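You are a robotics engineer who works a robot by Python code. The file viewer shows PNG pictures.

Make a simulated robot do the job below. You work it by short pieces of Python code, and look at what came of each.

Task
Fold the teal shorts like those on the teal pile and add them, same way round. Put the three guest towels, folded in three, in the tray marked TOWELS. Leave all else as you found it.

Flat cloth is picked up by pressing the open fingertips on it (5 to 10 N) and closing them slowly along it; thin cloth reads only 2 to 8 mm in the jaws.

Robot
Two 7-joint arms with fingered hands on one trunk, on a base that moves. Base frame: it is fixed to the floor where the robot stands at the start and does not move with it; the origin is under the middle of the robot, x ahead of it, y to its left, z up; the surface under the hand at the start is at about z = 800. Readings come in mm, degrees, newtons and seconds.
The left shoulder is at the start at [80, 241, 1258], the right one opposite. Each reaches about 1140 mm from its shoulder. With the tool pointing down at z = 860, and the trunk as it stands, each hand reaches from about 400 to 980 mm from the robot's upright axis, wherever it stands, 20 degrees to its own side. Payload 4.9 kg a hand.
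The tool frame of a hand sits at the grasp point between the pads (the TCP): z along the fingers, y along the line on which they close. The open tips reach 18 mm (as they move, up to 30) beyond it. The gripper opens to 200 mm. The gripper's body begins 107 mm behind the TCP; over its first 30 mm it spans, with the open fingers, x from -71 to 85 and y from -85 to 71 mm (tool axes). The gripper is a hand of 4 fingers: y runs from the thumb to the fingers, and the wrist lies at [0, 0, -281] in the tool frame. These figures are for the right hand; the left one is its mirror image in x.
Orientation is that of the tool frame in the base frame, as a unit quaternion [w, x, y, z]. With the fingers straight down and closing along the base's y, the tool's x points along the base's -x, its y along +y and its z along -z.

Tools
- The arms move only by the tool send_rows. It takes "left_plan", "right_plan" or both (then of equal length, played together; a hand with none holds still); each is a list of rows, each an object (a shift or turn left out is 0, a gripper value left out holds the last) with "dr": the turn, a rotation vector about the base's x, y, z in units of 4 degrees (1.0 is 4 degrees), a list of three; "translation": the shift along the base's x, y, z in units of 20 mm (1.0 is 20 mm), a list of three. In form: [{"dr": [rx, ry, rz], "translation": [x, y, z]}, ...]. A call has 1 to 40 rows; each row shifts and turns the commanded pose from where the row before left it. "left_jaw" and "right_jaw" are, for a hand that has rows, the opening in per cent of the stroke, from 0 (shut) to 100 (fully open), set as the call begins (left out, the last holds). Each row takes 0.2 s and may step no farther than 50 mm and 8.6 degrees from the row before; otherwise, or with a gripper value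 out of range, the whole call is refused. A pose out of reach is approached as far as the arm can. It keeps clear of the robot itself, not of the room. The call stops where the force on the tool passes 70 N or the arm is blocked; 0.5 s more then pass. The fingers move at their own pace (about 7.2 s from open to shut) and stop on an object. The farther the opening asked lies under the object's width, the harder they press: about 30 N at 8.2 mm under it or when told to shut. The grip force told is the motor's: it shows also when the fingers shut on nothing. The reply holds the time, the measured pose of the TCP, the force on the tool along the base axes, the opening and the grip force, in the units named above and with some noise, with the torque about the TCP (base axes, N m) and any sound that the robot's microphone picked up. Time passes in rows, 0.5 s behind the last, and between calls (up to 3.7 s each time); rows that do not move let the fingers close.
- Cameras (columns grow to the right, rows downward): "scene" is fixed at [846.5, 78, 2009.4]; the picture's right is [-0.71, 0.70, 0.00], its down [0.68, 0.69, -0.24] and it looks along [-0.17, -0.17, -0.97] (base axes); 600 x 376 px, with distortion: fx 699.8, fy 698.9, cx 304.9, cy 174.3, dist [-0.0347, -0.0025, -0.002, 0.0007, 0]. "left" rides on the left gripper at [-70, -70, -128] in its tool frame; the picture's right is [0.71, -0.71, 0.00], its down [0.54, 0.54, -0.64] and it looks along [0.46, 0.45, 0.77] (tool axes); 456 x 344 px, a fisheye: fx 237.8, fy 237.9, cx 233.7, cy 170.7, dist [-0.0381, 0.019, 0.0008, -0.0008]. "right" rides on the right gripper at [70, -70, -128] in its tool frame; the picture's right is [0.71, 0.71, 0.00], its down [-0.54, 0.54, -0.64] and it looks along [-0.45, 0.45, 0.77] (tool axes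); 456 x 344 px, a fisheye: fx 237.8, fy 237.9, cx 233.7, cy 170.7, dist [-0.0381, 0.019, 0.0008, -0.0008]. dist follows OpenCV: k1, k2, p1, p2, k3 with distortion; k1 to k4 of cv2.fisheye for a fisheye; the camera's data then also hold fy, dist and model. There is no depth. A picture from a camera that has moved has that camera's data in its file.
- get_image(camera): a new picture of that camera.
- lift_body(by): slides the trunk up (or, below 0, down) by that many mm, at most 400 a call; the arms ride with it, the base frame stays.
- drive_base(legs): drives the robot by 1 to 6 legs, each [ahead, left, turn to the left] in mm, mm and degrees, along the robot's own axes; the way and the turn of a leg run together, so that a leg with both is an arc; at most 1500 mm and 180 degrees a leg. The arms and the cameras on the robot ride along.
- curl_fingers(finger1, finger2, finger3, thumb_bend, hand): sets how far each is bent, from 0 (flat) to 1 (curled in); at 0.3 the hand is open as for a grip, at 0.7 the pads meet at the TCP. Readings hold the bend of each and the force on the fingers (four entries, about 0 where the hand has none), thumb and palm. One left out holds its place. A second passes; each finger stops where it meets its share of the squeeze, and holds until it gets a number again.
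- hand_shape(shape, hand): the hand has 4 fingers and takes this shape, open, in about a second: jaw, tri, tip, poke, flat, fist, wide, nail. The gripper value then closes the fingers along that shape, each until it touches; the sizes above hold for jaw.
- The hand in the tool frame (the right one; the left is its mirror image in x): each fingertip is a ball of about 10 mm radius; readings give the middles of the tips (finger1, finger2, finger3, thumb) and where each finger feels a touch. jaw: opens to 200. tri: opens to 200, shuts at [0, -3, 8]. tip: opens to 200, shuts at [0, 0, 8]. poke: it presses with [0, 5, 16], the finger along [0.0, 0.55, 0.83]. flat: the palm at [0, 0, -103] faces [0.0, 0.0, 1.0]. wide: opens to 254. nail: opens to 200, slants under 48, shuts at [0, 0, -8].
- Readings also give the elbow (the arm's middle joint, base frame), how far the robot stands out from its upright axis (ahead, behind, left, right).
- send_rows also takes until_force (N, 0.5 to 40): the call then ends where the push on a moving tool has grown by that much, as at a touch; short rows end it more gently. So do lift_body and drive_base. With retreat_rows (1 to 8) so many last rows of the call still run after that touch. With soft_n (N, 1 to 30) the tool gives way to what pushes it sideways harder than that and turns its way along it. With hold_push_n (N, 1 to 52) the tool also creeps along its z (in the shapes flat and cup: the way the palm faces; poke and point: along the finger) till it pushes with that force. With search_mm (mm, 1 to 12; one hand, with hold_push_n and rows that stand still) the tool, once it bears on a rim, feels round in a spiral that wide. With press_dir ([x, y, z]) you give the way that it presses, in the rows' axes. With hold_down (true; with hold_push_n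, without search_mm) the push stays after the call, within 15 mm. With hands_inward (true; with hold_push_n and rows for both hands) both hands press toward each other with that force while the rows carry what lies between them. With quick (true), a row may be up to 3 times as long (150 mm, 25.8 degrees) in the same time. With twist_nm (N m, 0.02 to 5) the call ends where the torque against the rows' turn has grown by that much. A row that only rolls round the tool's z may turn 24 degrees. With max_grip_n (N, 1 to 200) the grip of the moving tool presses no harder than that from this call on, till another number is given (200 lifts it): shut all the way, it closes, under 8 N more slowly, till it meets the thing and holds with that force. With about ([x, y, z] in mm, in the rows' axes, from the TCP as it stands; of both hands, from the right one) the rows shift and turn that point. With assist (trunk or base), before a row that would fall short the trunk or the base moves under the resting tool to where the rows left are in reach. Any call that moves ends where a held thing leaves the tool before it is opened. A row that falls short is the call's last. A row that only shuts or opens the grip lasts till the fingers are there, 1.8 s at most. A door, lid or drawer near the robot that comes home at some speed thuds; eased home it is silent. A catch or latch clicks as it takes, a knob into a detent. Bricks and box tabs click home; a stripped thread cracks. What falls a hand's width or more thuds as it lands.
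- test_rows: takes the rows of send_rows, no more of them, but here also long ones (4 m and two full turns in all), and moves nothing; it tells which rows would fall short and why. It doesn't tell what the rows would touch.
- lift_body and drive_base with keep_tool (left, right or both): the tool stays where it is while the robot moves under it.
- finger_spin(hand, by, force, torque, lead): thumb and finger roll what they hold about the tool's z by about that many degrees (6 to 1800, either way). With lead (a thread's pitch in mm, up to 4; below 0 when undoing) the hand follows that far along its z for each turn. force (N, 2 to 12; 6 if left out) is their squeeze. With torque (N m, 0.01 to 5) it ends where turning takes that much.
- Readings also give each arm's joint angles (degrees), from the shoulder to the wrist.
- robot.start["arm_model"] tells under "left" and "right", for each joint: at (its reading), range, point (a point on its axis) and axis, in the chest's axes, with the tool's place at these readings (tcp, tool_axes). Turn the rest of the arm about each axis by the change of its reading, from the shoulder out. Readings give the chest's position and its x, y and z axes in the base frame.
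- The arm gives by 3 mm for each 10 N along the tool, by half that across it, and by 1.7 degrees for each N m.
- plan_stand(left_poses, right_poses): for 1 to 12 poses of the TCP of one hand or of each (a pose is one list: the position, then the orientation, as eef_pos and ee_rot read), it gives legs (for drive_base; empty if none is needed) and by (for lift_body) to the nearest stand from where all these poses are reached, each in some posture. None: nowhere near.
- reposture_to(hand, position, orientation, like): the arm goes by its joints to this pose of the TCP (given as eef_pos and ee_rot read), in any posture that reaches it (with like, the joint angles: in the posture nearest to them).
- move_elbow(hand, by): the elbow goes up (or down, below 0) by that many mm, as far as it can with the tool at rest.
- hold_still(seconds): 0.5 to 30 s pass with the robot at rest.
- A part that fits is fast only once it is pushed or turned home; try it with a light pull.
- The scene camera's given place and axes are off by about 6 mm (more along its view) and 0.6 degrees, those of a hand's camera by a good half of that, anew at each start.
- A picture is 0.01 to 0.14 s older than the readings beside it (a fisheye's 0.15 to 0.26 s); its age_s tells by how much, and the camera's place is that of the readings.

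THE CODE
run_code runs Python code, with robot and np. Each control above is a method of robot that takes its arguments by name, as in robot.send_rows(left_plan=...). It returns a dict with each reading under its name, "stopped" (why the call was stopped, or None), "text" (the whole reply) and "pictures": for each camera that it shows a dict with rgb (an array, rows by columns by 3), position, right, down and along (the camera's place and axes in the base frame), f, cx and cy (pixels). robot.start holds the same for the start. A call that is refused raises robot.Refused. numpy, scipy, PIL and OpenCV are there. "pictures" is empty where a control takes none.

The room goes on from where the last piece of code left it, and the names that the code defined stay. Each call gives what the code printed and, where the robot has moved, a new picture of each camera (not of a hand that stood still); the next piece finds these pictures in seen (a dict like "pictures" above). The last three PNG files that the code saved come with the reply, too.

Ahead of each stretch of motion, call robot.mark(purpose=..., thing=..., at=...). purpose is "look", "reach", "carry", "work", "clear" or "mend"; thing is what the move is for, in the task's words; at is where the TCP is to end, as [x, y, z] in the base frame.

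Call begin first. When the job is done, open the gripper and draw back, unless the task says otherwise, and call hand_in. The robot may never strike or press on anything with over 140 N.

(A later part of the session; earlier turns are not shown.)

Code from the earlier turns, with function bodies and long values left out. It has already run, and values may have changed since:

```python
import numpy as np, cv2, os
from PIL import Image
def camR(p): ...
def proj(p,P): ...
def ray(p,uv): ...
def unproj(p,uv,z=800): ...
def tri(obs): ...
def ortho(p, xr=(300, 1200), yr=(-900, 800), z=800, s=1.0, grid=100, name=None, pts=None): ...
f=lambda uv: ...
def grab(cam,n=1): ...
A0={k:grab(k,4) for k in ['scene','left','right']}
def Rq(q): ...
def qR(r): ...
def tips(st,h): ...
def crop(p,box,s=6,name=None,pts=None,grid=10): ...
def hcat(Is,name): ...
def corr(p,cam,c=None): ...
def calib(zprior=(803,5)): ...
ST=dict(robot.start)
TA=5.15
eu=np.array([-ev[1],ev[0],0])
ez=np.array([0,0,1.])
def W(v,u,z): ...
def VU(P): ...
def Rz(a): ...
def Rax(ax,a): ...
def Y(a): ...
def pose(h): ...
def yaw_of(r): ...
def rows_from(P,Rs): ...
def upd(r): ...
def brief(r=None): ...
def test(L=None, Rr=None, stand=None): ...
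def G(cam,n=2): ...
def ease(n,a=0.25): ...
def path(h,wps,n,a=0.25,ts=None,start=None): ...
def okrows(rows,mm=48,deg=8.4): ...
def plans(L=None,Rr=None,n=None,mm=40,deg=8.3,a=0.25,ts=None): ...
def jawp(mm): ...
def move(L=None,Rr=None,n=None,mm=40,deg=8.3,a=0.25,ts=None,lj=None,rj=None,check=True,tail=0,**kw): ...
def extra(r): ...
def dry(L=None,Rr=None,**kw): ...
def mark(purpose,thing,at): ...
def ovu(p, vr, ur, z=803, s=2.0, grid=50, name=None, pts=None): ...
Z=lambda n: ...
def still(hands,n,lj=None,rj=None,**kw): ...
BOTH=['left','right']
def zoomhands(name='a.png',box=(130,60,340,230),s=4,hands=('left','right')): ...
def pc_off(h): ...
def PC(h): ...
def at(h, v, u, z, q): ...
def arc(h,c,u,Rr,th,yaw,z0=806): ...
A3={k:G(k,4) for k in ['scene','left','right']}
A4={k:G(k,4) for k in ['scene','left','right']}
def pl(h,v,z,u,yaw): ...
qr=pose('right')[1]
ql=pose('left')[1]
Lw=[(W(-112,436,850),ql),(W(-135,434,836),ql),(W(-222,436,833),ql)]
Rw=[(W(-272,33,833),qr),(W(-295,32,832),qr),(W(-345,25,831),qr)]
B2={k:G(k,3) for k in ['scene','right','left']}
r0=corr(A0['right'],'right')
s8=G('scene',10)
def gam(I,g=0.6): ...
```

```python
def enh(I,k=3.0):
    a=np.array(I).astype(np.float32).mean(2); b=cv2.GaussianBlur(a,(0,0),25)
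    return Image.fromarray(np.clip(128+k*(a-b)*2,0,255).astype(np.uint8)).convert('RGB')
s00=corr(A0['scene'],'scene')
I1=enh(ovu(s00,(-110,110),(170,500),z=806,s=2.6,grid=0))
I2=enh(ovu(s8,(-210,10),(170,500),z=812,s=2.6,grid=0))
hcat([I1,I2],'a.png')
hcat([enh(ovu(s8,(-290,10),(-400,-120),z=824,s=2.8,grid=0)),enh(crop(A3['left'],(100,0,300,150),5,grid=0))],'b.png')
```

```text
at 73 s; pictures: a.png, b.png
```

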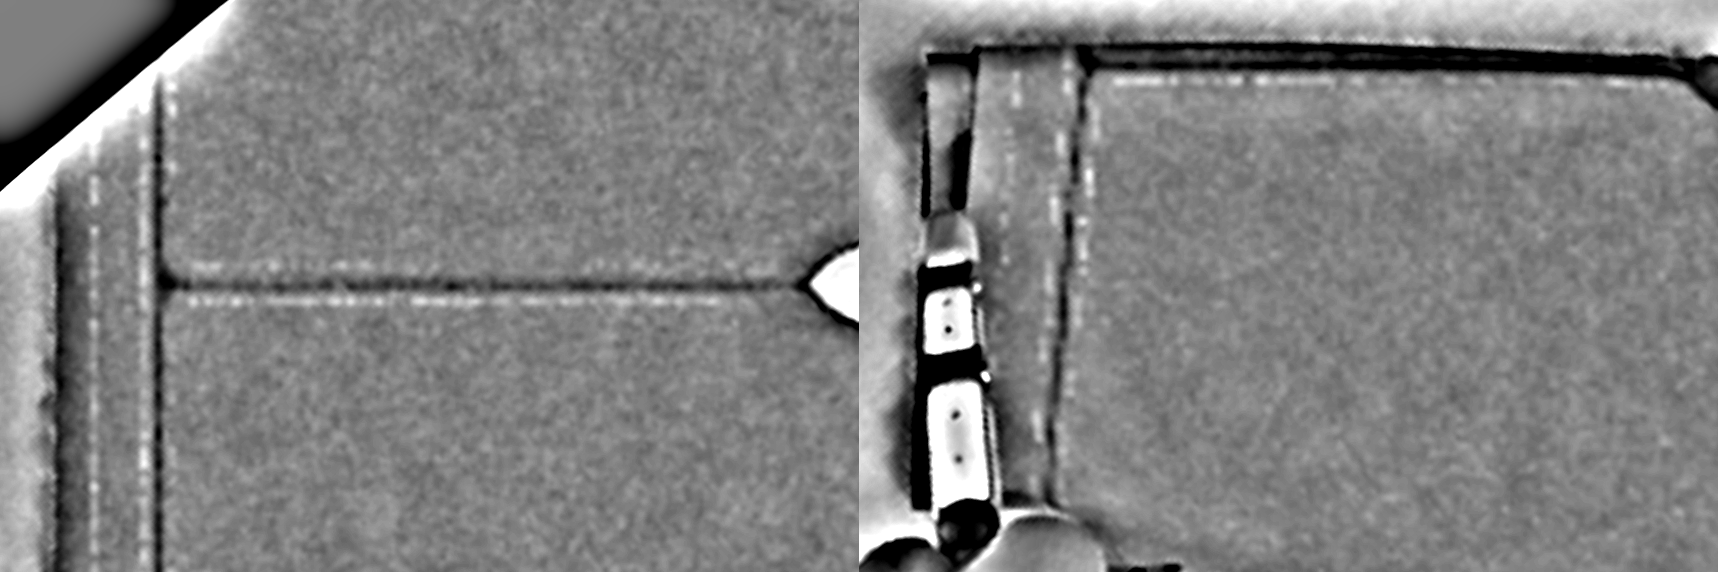

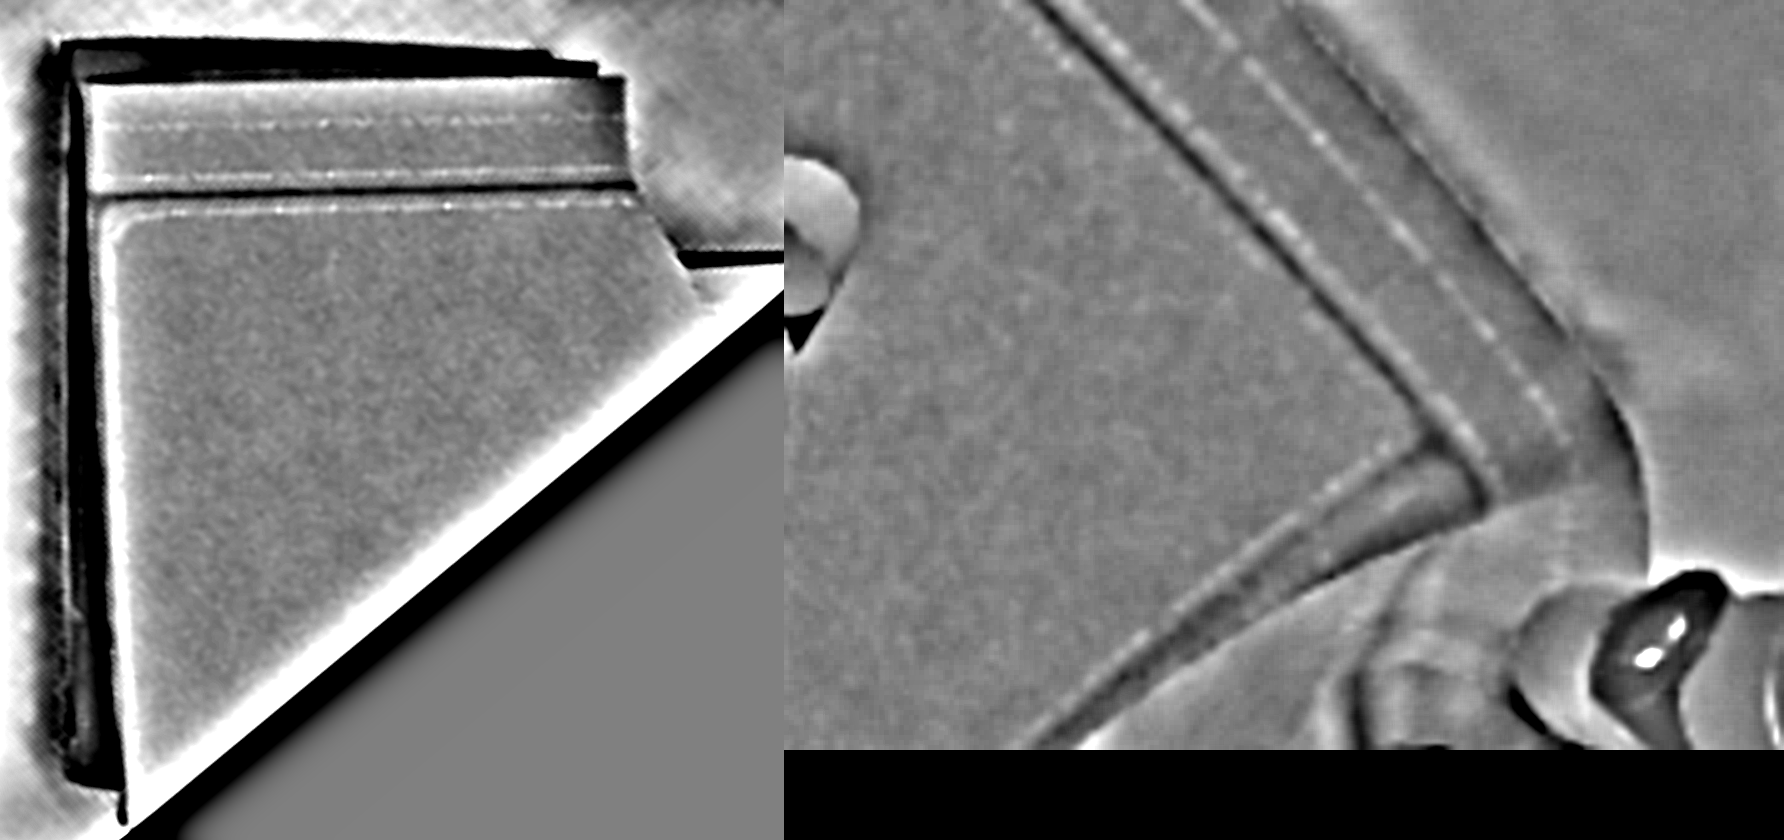

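```python
Lv1=B2['left']
mark('work','teal shorts',W(-135,428,860))
qr=pose('right')[1]; ql=pose('left')[1]
Lw=[(W(-215,434,868),ql),(W(-140,428,872),ql)]
Rw=[(W(-335,30,880),qr),(W(-260,70,930),Y(-35))]
r=move(Lw,Rw,n=10,ts=[0,.35,1])
B2={k:G(k,3) for k in ['scene','right','left']}
hcat([crop(Lv1,(200,120,340,230),6,grid=10),crop(B2['left'],(180,40,330,170),6,grid=10)],'a.png')
hcat([ovu(B2['right'],(-360,-150),(-40,200),z=810,s=3),ovu(B2['left'],(-280,-70),(320,540),z=815,s=3)],'b.png')
```

```text
TEST: right hand would fall short: row 5 (row 5: joint 4 at its end (1 is at the shoulder); short by 14.0 mm and 3.0 degrees; another posture of the arm reaches the last pose; with assist the robot looks for a place from which the rows are in reach)
left fingertips at the last pose, as now bent (base frame): [[486.0, 91.0, 884.0], [637.0, 95.0, 864.0], [768.0, 167.0, 886.0], [618.0, 162.0, 864.0]]
right fingertips at the last pose, as now bent (base frame): [[511.0, -220.0, 921.0], [557.0, -212.0, 921.0], [564.0, -257.0, 921.0], [520.0, -265.0, 921.0]]
Traceback (most recent call last):
  File "code28", line 7, in <module>
    r=move(Lw,Rw,n=10,ts=[0,.35,1])
  File "code8", line 35, in move
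    if 'fall short' in t: print('TEST:',t); raise RuntimeError('would fall short')
                                            ^^^^^^^^^^^^^^^^^^^^^^^^^^^^^^^^^^^^^^
RuntimeError: would fall short
at 73 s; pictures: scene
```

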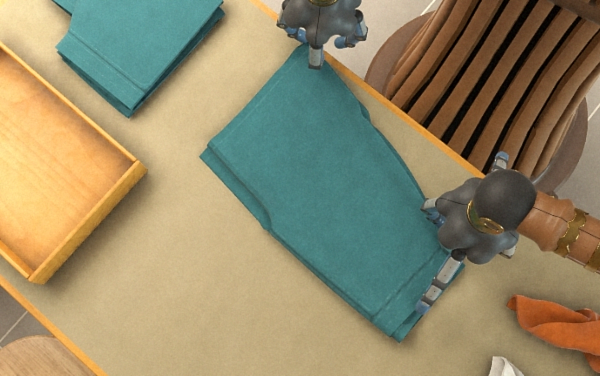

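```python
mark('work','teal shorts',W(-140,428,872))
Lw=[(W(-215,434,868),ql),(W(-140,428,872),ql)]
Rw=[(W(-332,24,856),qr),(W(-292,18,878),Y(-42))]
r=move(Lw,Rw,n=9,ts=[0,.35,1])
B2={k:G(k,3) for k in ['scene','right','left']}
hcat([crop(Lv1,(200,120,340,230),6,grid=10),crop(B2['left'],(180,40,330,170),6,grid=10)],'a.png')
hcat([ovu(B2['right'],(-360,-150),(-40,200),z=810,s=3),ovu(B2['left'],(-280,-70),(320,540),z=815,s=3)],'b.png')
```

```text
rows 9
t=75.6 stopped=None base=[138.4, -38.6, 15.6] chest=[141.7, -42.4, 1429.0]
 left: p=[627.7 128.8 871.5] vu=[-139.  428.] yaw=-164.8 z=[-0. -0. -1.] F=[-0.7, 1.7, -2.0] open=50.0 grip=0.1 ff=[0.0, 0.0, 0.0, 0.2, 0.1, 0.0] J=[33.4, 67.7, -111.2, 111.3, 61.1, -79.8, -5.5]
 right: p=[ 511.1 -294.   877.2] vu=[-294.   17.] yaw=-42.1 z=[ 0.    0.01 -1.  ] F=[-0.1, 0.9, 1.2] open=44.8 grip=0.0 ff=[0.1, 0.0, 0.0, 0.0, 0.0, 0.0] J=[91.1, 79.8, -139.7, 142.5, 41.9, -71.2, 32.1]
  > left joints allow a turn about the tool's z of: [180.0, -210.0]
  > right joints allow a turn about the tool's z of: [150.0, -220.0]
at 76 s; pictures: scene, right, left, a.png, b.png
```

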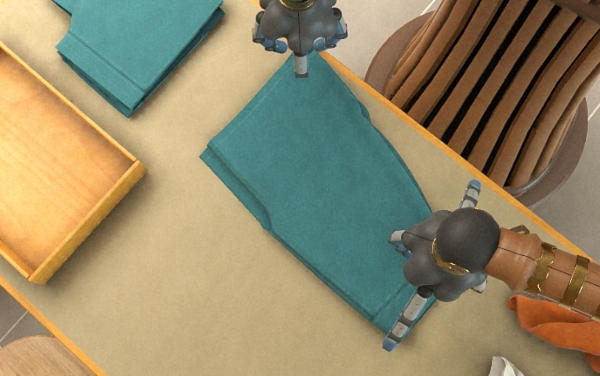

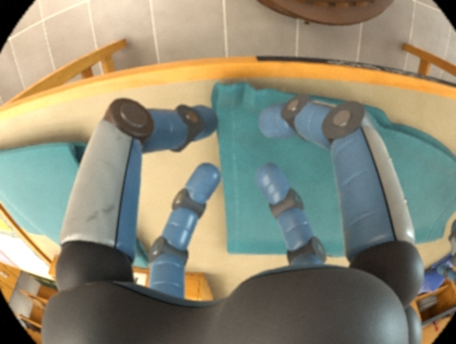

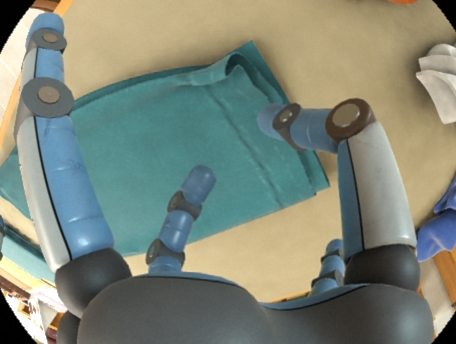

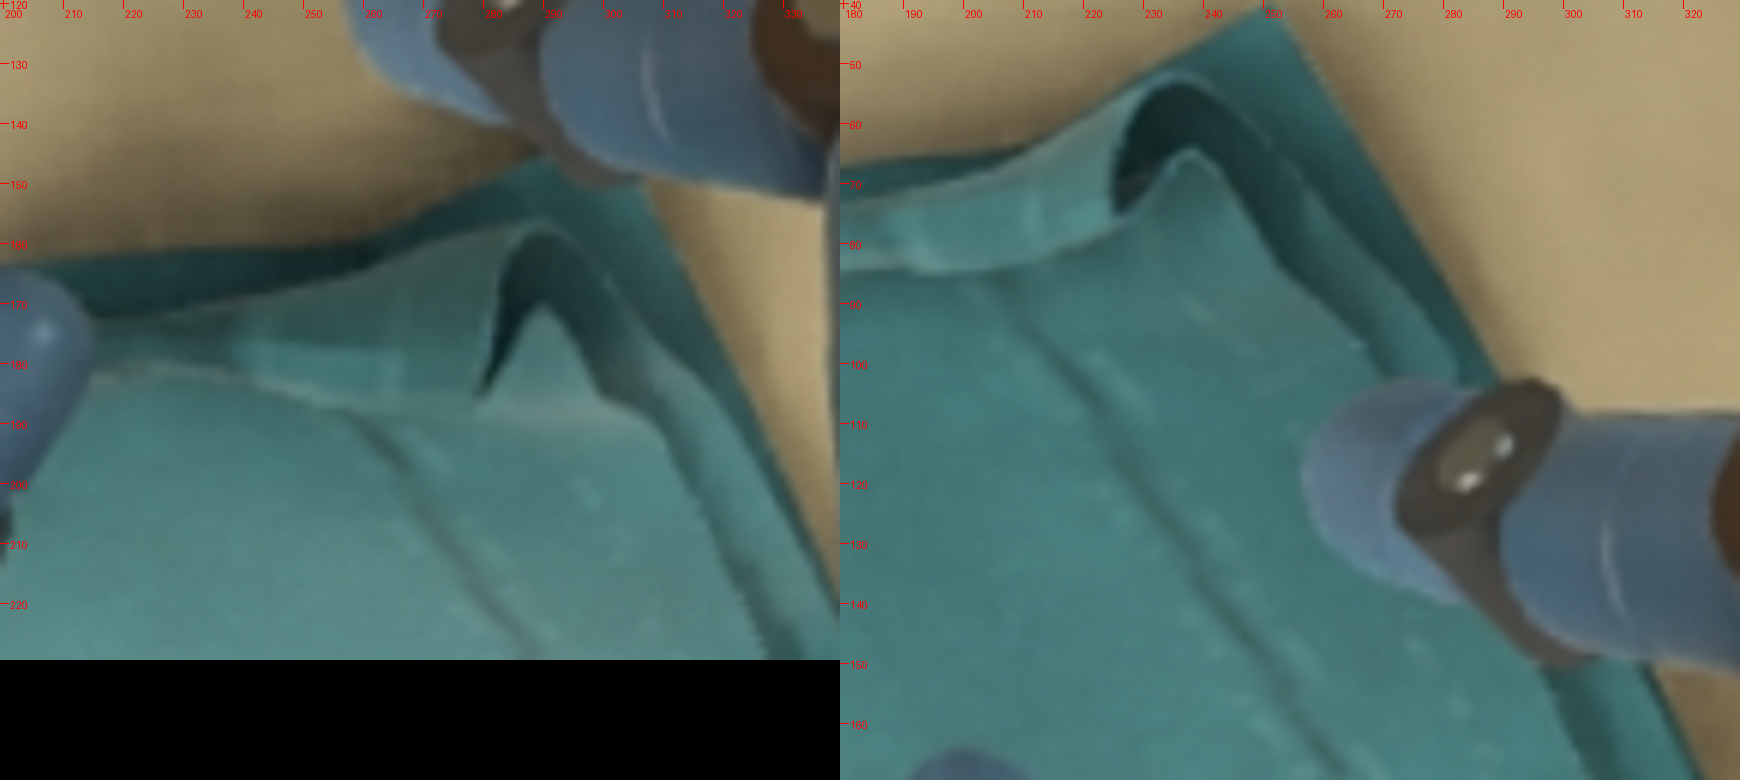

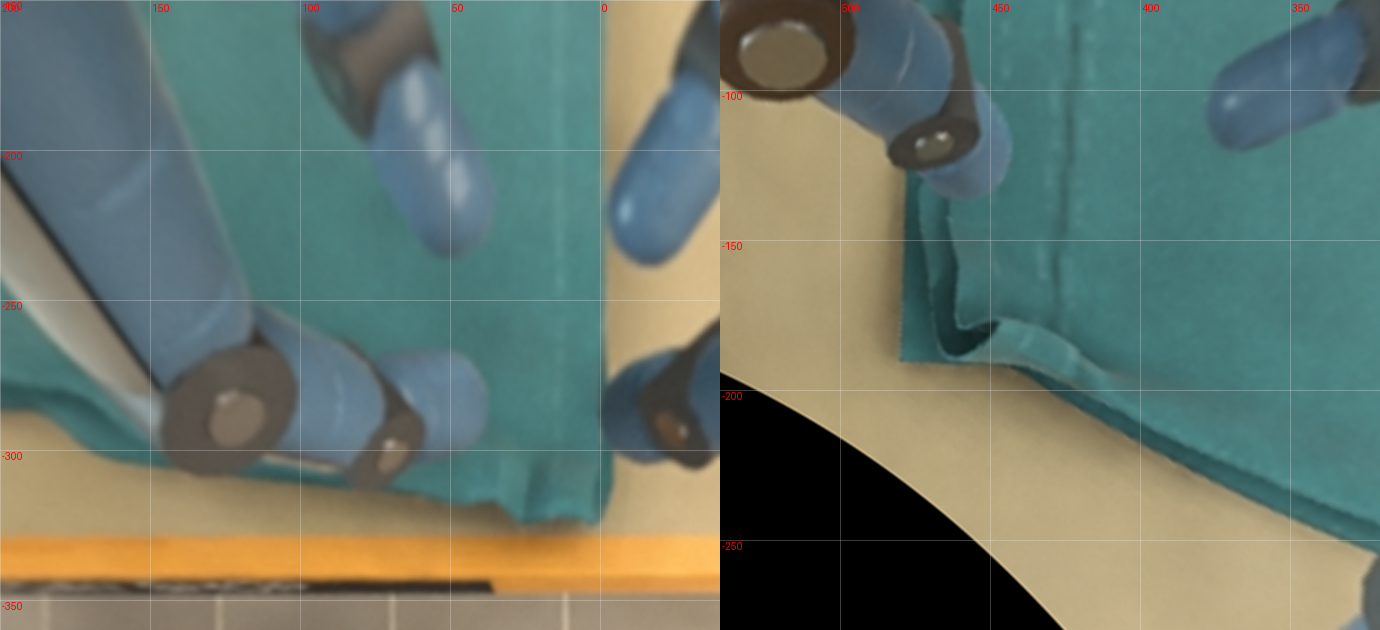

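```python
X,e=tri([(Lv1,(279.5,185.5)),(B2['left'],(225,75.5))]); print(VU(X),X,e)
X,e=tri([(Lv1,(290,170)),(B2['left'],(238,64.5))]); print(VU(X),X,e)
X,e=tri([(Lv1,(242,183)),(B2['left'],(191,83))]); print(VU(X),X,e)
mark('work','teal shorts',W(-182,412,822))
r=move([(W(-132,414,842),ql),(W(-148,412,834),ql),(W(-178,412,831),ql),(W(-182,412,826),ql)],None,n=10,ts=[0,.35,.55,.88,1])
r=still(['left'],5,hold_push_n=5)
Lv2=G('left',2)
r=move([(W(-182,412,850),ql),(W(-150,390,910),ql)],None,n=6)
B2={k:G(k,3) for k in ['scene','left']}
hcat([crop(Lv2,(180,60,340,200),5,grid=10),crop(B2['left'],(180,20,340,160),5,grid=10)],'a.png')
```

```text
[-181.25522247  450.18203305] [584.06658206 147.09460005 831.64173079] [0.0, 0.0]
[-180.21466049  461.09597035] [584.12327049 158.05788345 819.79346954] [0.0, 0.0]
[-189.27695736  421.78093267] [578.62661142 118.08809297 818.23104435] [0.2, 0.2]
rows 10
t=78.1 stopped=None base=[138.4, -38.6, 15.6] chest=[141.5, -42.5, 1428.4]
 left: p=[586.8 109.  826. ] vu=[-182.  412.] yaw=-164.8 z=[-0. -0. -1.] F=[2.5, 0.1, 0.3] open=50.0 grip=0.0 ff=[0.0, 0.0, 0.0, 0.0, 0.1, 0.0] J=[33.3, 63.9, -116.4, 112.3, 55.1, -78.2, -1.3]
 right: p=[ 511.2 -294.   877.2] vu=[-293.   17.] yaw=-42.1 z=[ 0.    0.01 -1.  ] F=[-0.1, 1.0, 1.3] open=44.8 grip=0.1 ff=[0.0, 0.0, 0.0, 0.1, 0.1, 0.0] J=[91.1, 79.8, -139.6, 142.6, 42.0, -71.2, 32.1]
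  > left joints allow a turn about the tool's z of: [190.0, -230.0]
t=79.5 stopped=None base=[138.4, -38.6, 15.6] chest=[141.4, -42.6, 1428.4]
 left: p=[586.8 109.2 823.1] vu=[-182.  412.] yaw=-164.8 z=[ 0.  0. -1.] F=[1.9, 0.5, 3.1] open=51.1 grip=0.0 ff=[0.0, 0.0, 0.0, 0.1, 0.0, 0.0] J=[33.3, 63.7, -116.6, 112.0, 54.9, -78.0, -1.4]
 right: p=[ 511.1 -293.9  877.1] vu=[-294.   18.] yaw=-42.1 z=[ 0.    0.01 -1.  ] F=[0.0, 0.9, 1.2] open=44.8 grip=0.0 ff=[0.0, 0.0, 0.1, 0.0, 0.1, 0.0] J=[91.0, 79.8, -139.6, 142.6, 42.0, -71.2, 32.1]
  > left joints allow a turn about the tool's z of: [190.0, -230.0]
rows 6
t=81.3 stopped=None base=[138.4, -38.6, 15.6] chest=[141.9, -42.6, 1428.1]
 left: p=[621.1  90.2 908.8] vu=[-149.  390.] yaw=-164.8 z=[ 0.   -0.01 -1.  ] F=[-0.6, -0.9, 0.2] open=51.1 grip=0.0 ff=[0.0, 0.0, 0.0, 0.0, 0.0, 0.0] J=[29.7, 68.4, -107.4, 114.4, 62.8, -83.7, -0.8]
 right: p=[ 511.1 -293.7  877.4] vu=[-293.   18.] yaw=-42.1 z=[ 0.    0.01 -1.  ] F=[-0.4, 0.5, 1.4] open=44.8 grip=0.0 ff=[0.0, 0.0, 0.1, 0.0, 0.1, 0.0] J=[91.0, 79.8, -139.6, 142.7, 42.0, -71.3, 32.2]
  > left joints allow a turn about the tool's z of: [180.0, -200.0]
at 81 s; pictures: scene, left, a.png
```

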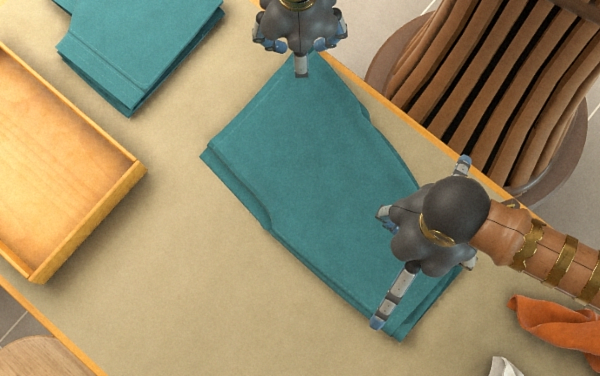

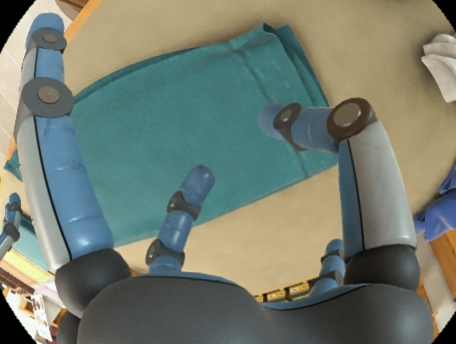

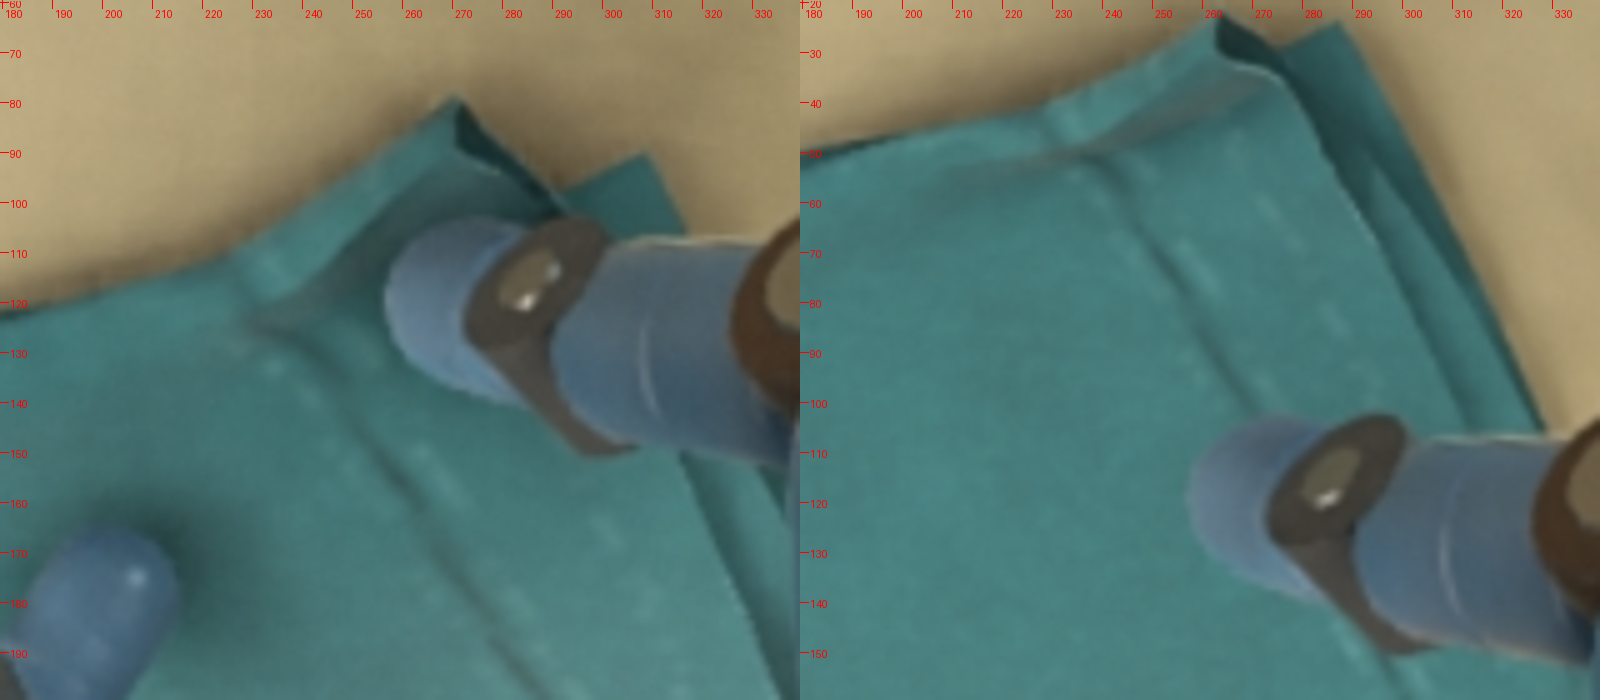

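```python
def drive_to(v,u,hd=0,**kw):
    b=ST['robot x, y, heading']; T=W(v,u,0); turn=TA+hd-b[2]
    d=Rz(-(b[2]+turn/2)).apply(T-np.array([b[0],b[1],0]))
    if abs(turn)>1e-3: d=d*np.radians(turn/2)/np.sin(np.radians(turn/2))
    r=upd(robot.drive_base(legs=[[float(d[0]),float(d[1]),float(turn)]],**kw)); brief(); extra(r)
    b=ST['robot x, y, heading']; print('base vu',VU([b[0],b[1],0]).round(),round(b[2]-TA,1)); return r
mark('reach','teal shorts',W(-84,14,822))
r=drive_to(-750,240,0,keep_tool='right')
Lw=[(W(-110,130,905),Y(-175)),(W(-86,14,872),Y(-175))]
r=move(Lw,None,n=10,lj=45)
B2={k:G(k,3) for k in ['scene','left','right']}
hcat([ovu(B2['left'],(-220,20),(-60,160),z=808,s=3,pts=[VU(t) for t in tips(ST,'left')]),ovu(B2['right'],(-360,-120),(-60,160),z=808,s=3,pts=[VU(t) for t in tips(ST,'right')])],'a.png')
```

```text
t=84.4 stopped=None base=[32.7, -113.7, 5.1] chest=[38.3, -118.3, 1428.1]
 left: p=[532.1 -75.5 909. ] vu=[-253.  233.] yaw=-175.2 z=[ 0.   -0.01 -1.  ] F=[-0.1, -0.4, 0.2] open=51.1 grip=0.1 ff=[0.0, 0.0, 0.1, 0.1, 0.1, 0.0] J=[29.6, 68.3, -107.4, 114.5, 62.7, -83.8, -0.6]
 right: p=[ 508.6 -293.8  877.1] vu=[-296.   18.] yaw=-42.1 z=[-0.  0. -1.] F=[-0.1, -1.3, 0.4] open=44.8 grip=0.0 ff=[0.0, 0.0, 0.0, 0.1, 0.0, 0.0] J=[62.6, 70.0, -120.3, 126.6, 55.4, -79.8, 29.8]
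base vu [-754.  240.] -0.1
rows 11
t=87.9 stopped=None base=[32.8, -113.6, 5.1] chest=[39.3, -119.1, 1428.2]
 left: p=[ 717.3 -279.   872.6] vu=[-87.  14.] yaw=-175.2 z=[-0. -0. -1.] F=[-0.5, -0.3, -1.3] open=45.9 grip=0.1 ff=[0.0, 0.0, 0.0, 0.1, 0.0, 0.1] J=[-8.1, 68.4, -92.5, 58.8, 72.4, -76.6, -20.9]
 right: p=[ 508.6 -293.4  877.2] vu=[-296.   18.] yaw=-42.1 z=[-0.  0. -1.] F=[0.4, -0.9, -0.1] open=44.8 grip=0.2 ff=[0.0, 0.0, 0.0, 0.0, 0.0, 0.0] J=[62.5, 70.0, -120.3, 126.8, 55.3, -79.9, 30.1]
  > left joints allow a turn about the tool's z of: [150.0, -200.0]
at 88 s; pictures: scene, left, a.png
```

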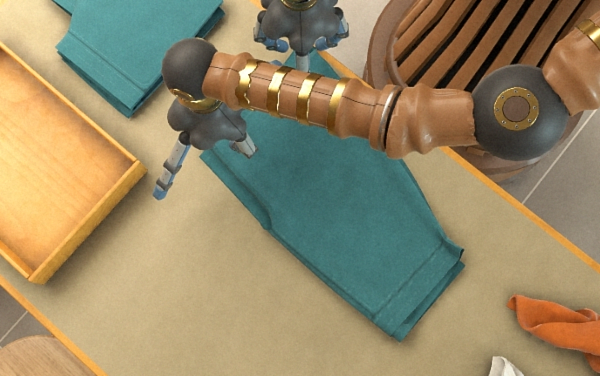

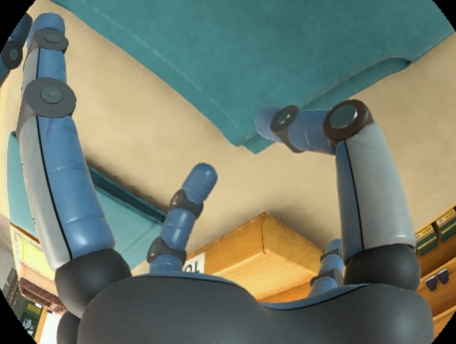

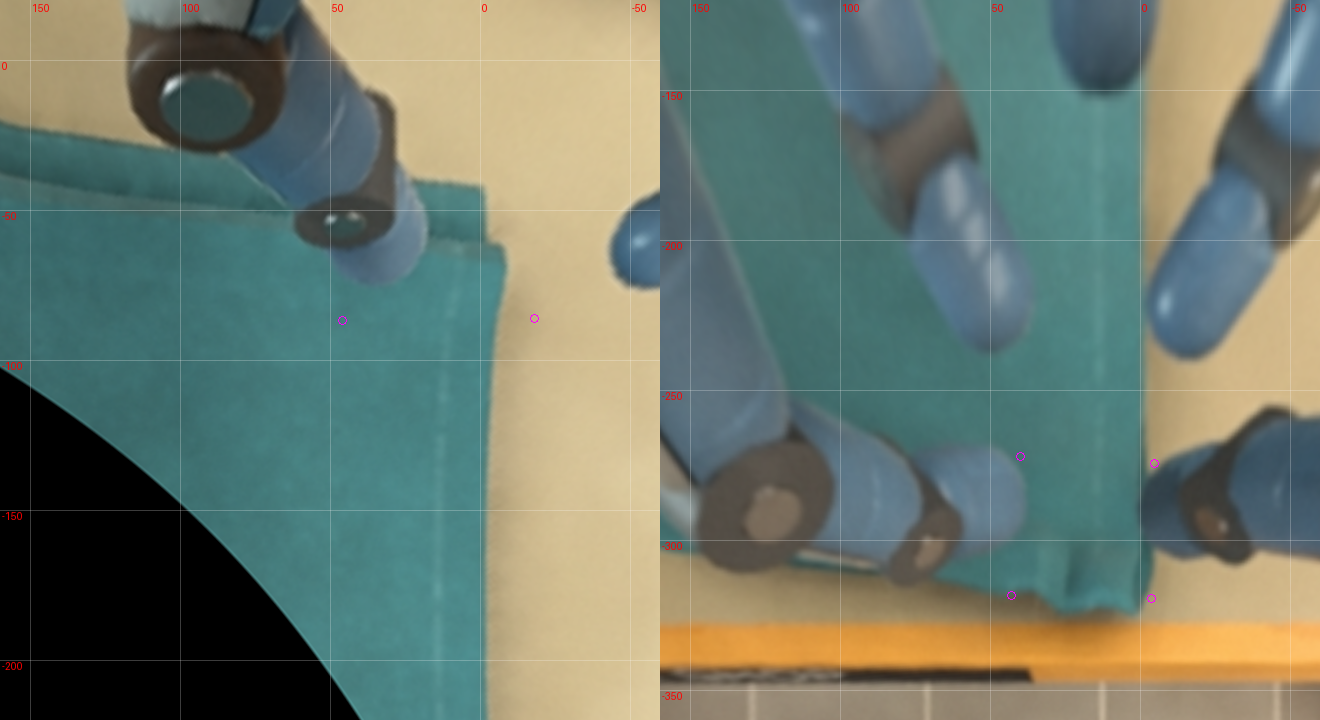

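```python
mark('reach','teal shorts',W(-288,19,822))
r=move([(W(-84,15,830),Y(-175))],[(W(-288,19,830),Y(-40))],n=5)
r=still(BOTH,7,hold_push_n=8)
r=still(BOTH,10,lj=0,rj=0,hold_push_n=8)
print(ST['left_fingertips'],ST['right_fingertips'])
zoomhands()
```

```text
rows 5
t=89.4 stopped=None base=[32.8, -113.6, 5.1] chest=[39.3, -119.2, 1428.2]
 left: p=[ 720.3 -277.5  829.8] vu=[-84.  15.] yaw=-174.8 z=[ 0.  0. -1.] F=[-0.1, 0.7, 0.0] open=45.9 grip=0.0 ff=[0.0, 0.0, 0.1, 0.0, 0.0, 0.1] J=[-10.8, 65.6, -92.1, 52.4, 71.0, -73.8, -23.4]
 right: p=[ 516.1 -291.5  830.2] vu=[-288.   19.] yaw=-39.9 z=[-0. -0. -1.] F=[-0.9, -1.9, 1.5] open=44.8 grip=0.0 ff=[0.1, 0.1, 0.0, 0.0, 0.1, 0.0] J=[61.2, 67.4, -123.4, 121.2, 52.3, -76.5, 26.4]
  > left joints allow a turn about the tool's z of: [150.0, -200.0]
  > right joints allow a turn about the tool's z of: [190.0, -220.0]
t=91.4 stopped=None base=[32.8, -113.6, 5.1] chest=[37.8, -118.9, 1428.3]
 left: p=[ 721.  -276.7  821. ] vu=[-83.  16.] yaw=-174.6 z=[ 0.    0.01 -1.  ] F=[-1.5, 1.9, 8.1] open=44.8 grip=0.1 ff=[0.0, 0.0, 0.1, 0.1, 0.0, 0.1] J=[-12.0, 65.0, -91.8, 49.9, 70.9, -73.4, -24.4]
 right: p=[ 516.5 -291.5  823.2] vu=[-288.   19.] yaw=-39.9 z=[ 0.  0. -1.] F=[-0.1, -0.7, 3.4] open=44.8 grip=0.0 ff=[0.0, 0.0, 0.0, 0.1, 0.0, 0.0] J=[61.2, 66.9, -123.8, 120.3, 51.8, -75.9, 26.1]
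  > left joints allow a turn about the tool's z of: [140.0, -200.0]
  > right joints allow a turn about the tool's z of: [190.0, -220.0]
t=95.9 stopped=None base=[32.8, -113.6, 5.1] chest=[38.0, -118.6, 1428.2]
 left: p=[ 720.1 -276.4  819.1] vu=[-84.  16.] yaw=-174.5 z=[-0.    0.01 -1.  ] F=[-1.3, 2.3, 8.7] open=17.0 grip=29.9 ff=[0.0, 0.0, 0.1, 0.0, 0.1, 0.0] J=[-11.9, 64.8, -91.6, 49.8, 70.9, -73.2, -24.5]
 right: p=[ 517.9 -291.1  823.1] vu=[-286.   20.] yaw=-40.0 z=[ 0.  0. -1.] F=[3.1, -0.3, 6.7] open=12.6 grip=29.8 ff=[0.0, 0.1, 0.1, 0.0, 0.1, 0.0] J=[61.3, 66.8, -123.8, 120.2, 51.5, -75.8, 26.1]
  > left joints allow a turn about the tool's z of: [140.0, -200.0]
  > right joints allow a turn about the tool's z of: [190.0, -220.0]
[[-118.9, 1.0, 5.6], [-0.4, -3.8, 5.2], [115.5, -0.4, 5.4], [0.5, -24.8, 5.3]] [[15.6, 3.4, 6.7], [1.4, 17.2, 3.7], [-11.7, 1.9, 6.0], [-0.3, -9.8, 5.8]]
at 96 s; pictures: scene, right, left, a.png
```

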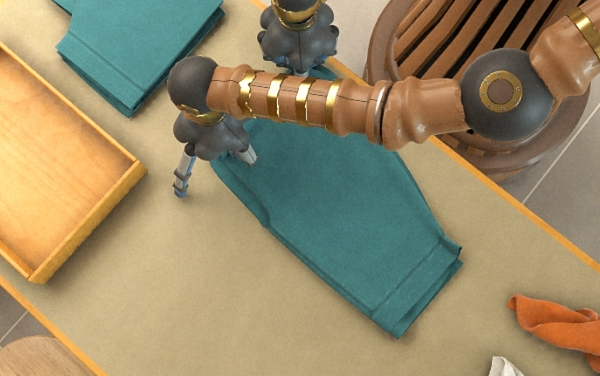

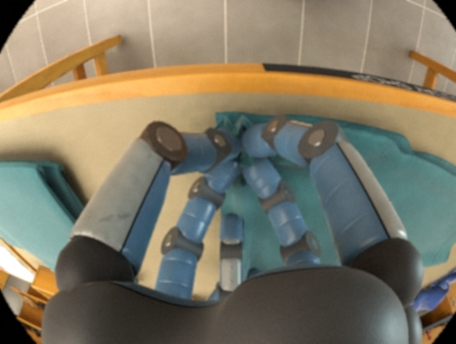

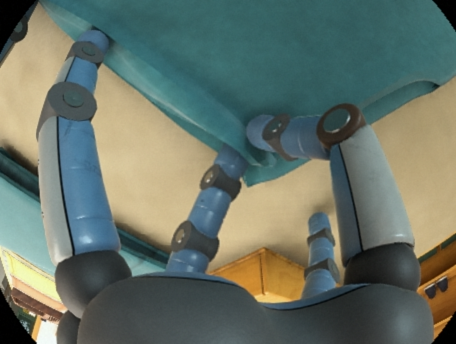

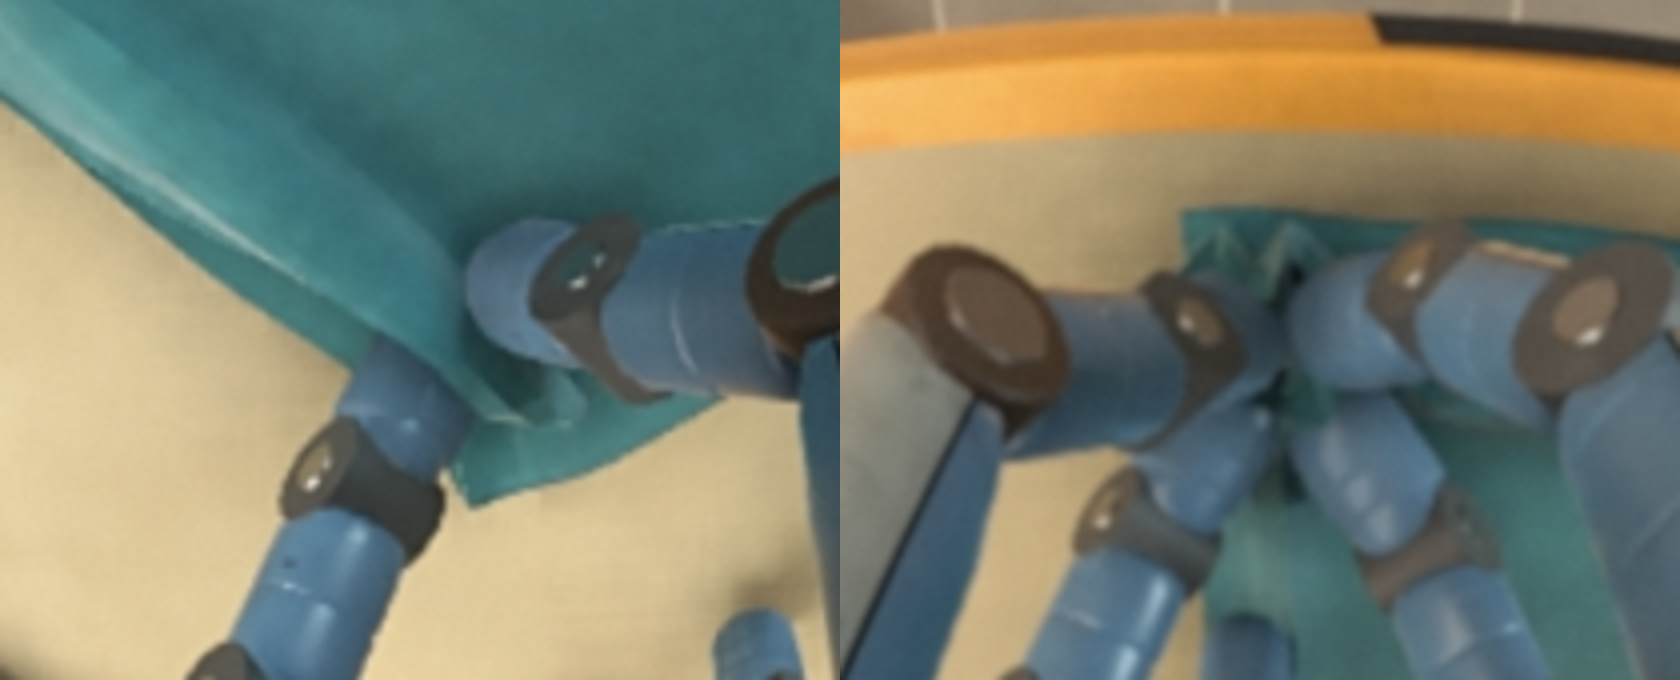

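```python
mark('work','teal shorts',W(-288,355,840))
pL,qL=pose('left'); pR,qR_=pose('right')
r=move([(pL+38*ez+14*eu,None)],[(pR+36*ez+14*eu,None)],n=6)
zoomhands()
```

```text
rows 6
t=97.5 stopped=None base=[32.8, -113.6, 5.1] chest=[39.4, -118.9, 1428.2]
 left: p=[ 718.8 -263.1  854.1] vu=[-84.  30.] yaw=-174.6 z=[ 0.  0. -1.] F=[-2.2, -1.2, -1.7] open=16.3 grip=29.9 ff=[0.0, 0.1, 0.0, 0.0, 0.0, 0.1] J=[-7.0, 66.2, -91.5, 58.6, 69.7, -76.6, -21.4]
 right: p=[ 515.7 -277.8  856.5] vu=[-287.   33.] yaw=-39.9 z=[-0. -0. -1.] F=[3.1, -0.2, -0.9] open=12.6 grip=30.4 ff=[0.0, 0.0, 0.1, 0.1, 0.0, 0.0] J=[60.0, 67.8, -120.7, 123.6, 53.8, -79.5, 28.2]
  > left joints allow a turn about the tool's z of: [150.0, -200.0]
  > right joints allow a turn about the tool's z of: [190.0, -230.0]
at 97 s; pictures: scene, right, left, a.png
```

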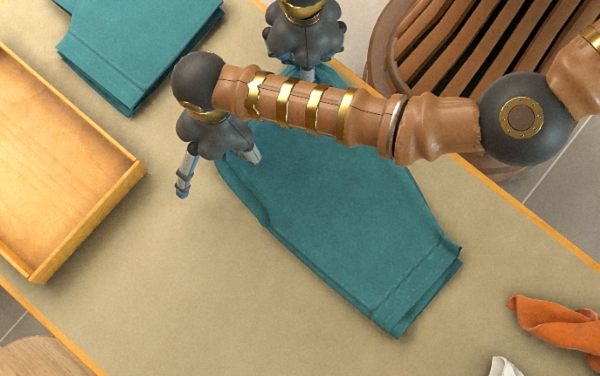

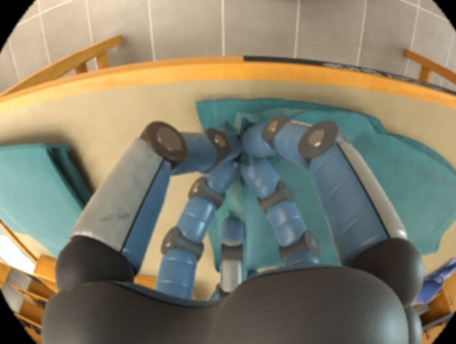

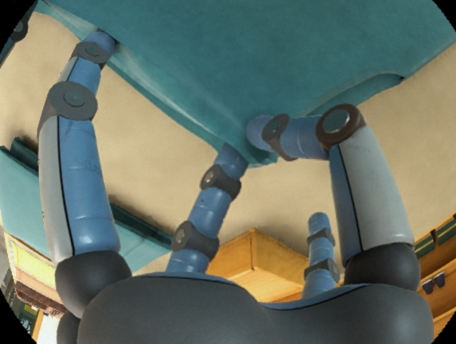

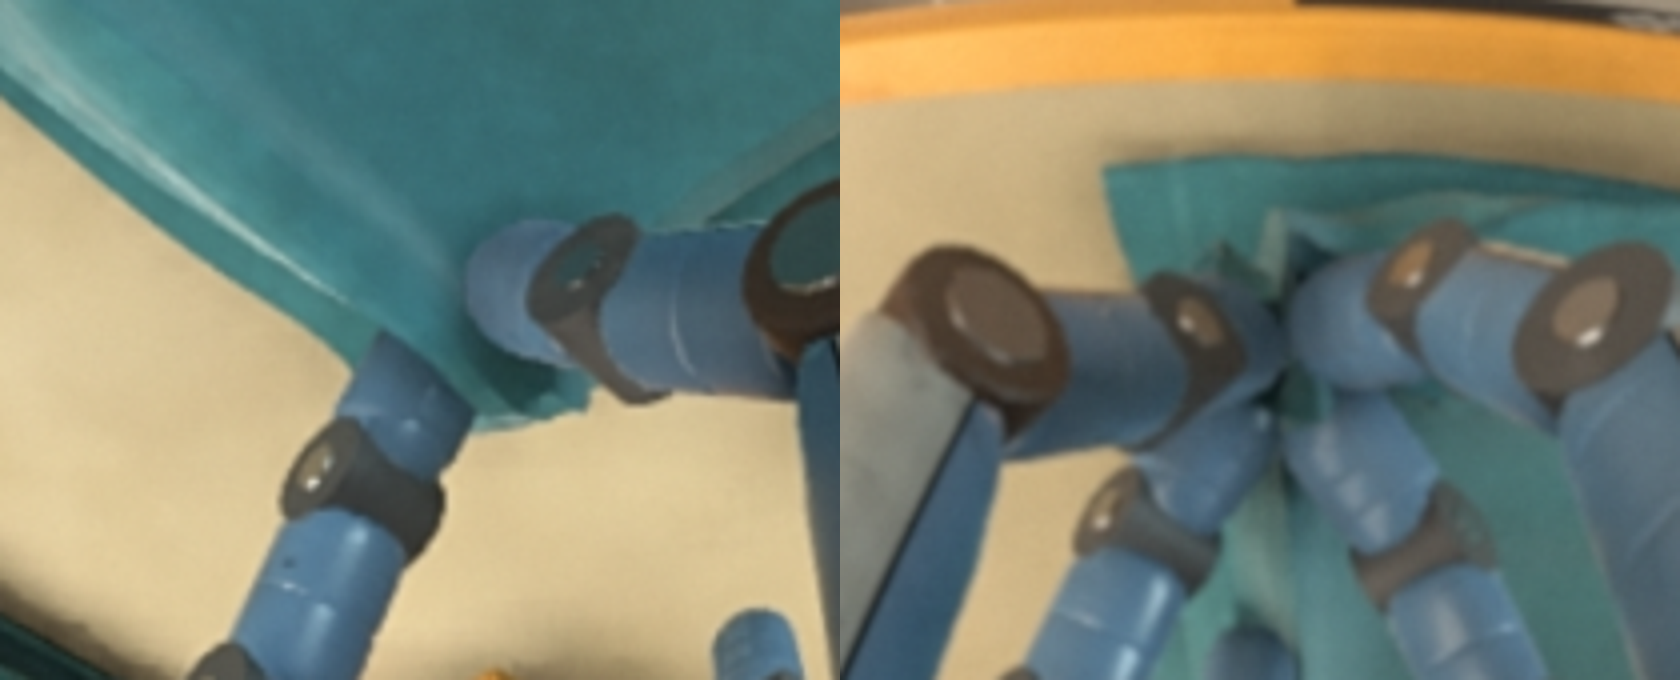

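```python
brief()
B2={k:G(k,3) for k in ['scene','left','right']}
hcat([ovu(B2['left'],(-220,20),(-60,200),z=805,s=3,pts=[VU(t) for t in tips(ST,'left')]),ovu(B2['right'],(-360,-120),(-60,200),z=805,s=3,pts=[VU(t) for t in tips(ST,'right')])],'a.png')
ovu(B2['scene'],(-360,100),(-80,560),z=808,s=2,name='b.png')
```

```text
t=97.5 stopped=None base=[32.8, -113.6, 5.1] chest=[39.4, -118.9, 1428.2]
 left: p=[ 718.8 -263.1  854.1] vu=[-84.  30.] yaw=-174.6 z=[ 0.  0. -1.] F=[-2.2, -1.2, -1.7] open=16.3 grip=29.9 ff=[0.0, 0.1, 0.0, 0.0, 0.0, 0.1] J=[-7.0, 66.2, -91.5, 58.6, 69.7, -76.6, -21.4]
 right: p=[ 515.7 -277.8  856.5] vu=[-287.   33.] yaw=-39.9 z=[-0. -0. -1.] F=[3.1, -0.2, -0.9] open=12.6 grip=30.4 ff=[0.0, 0.0, 0.1, 0.1, 0.0, 0.0] J=[60.0, 67.8, -120.7, 123.6, 53.8, -79.5, 28.2]
at 97 s; pictures: a.png, b.png
```

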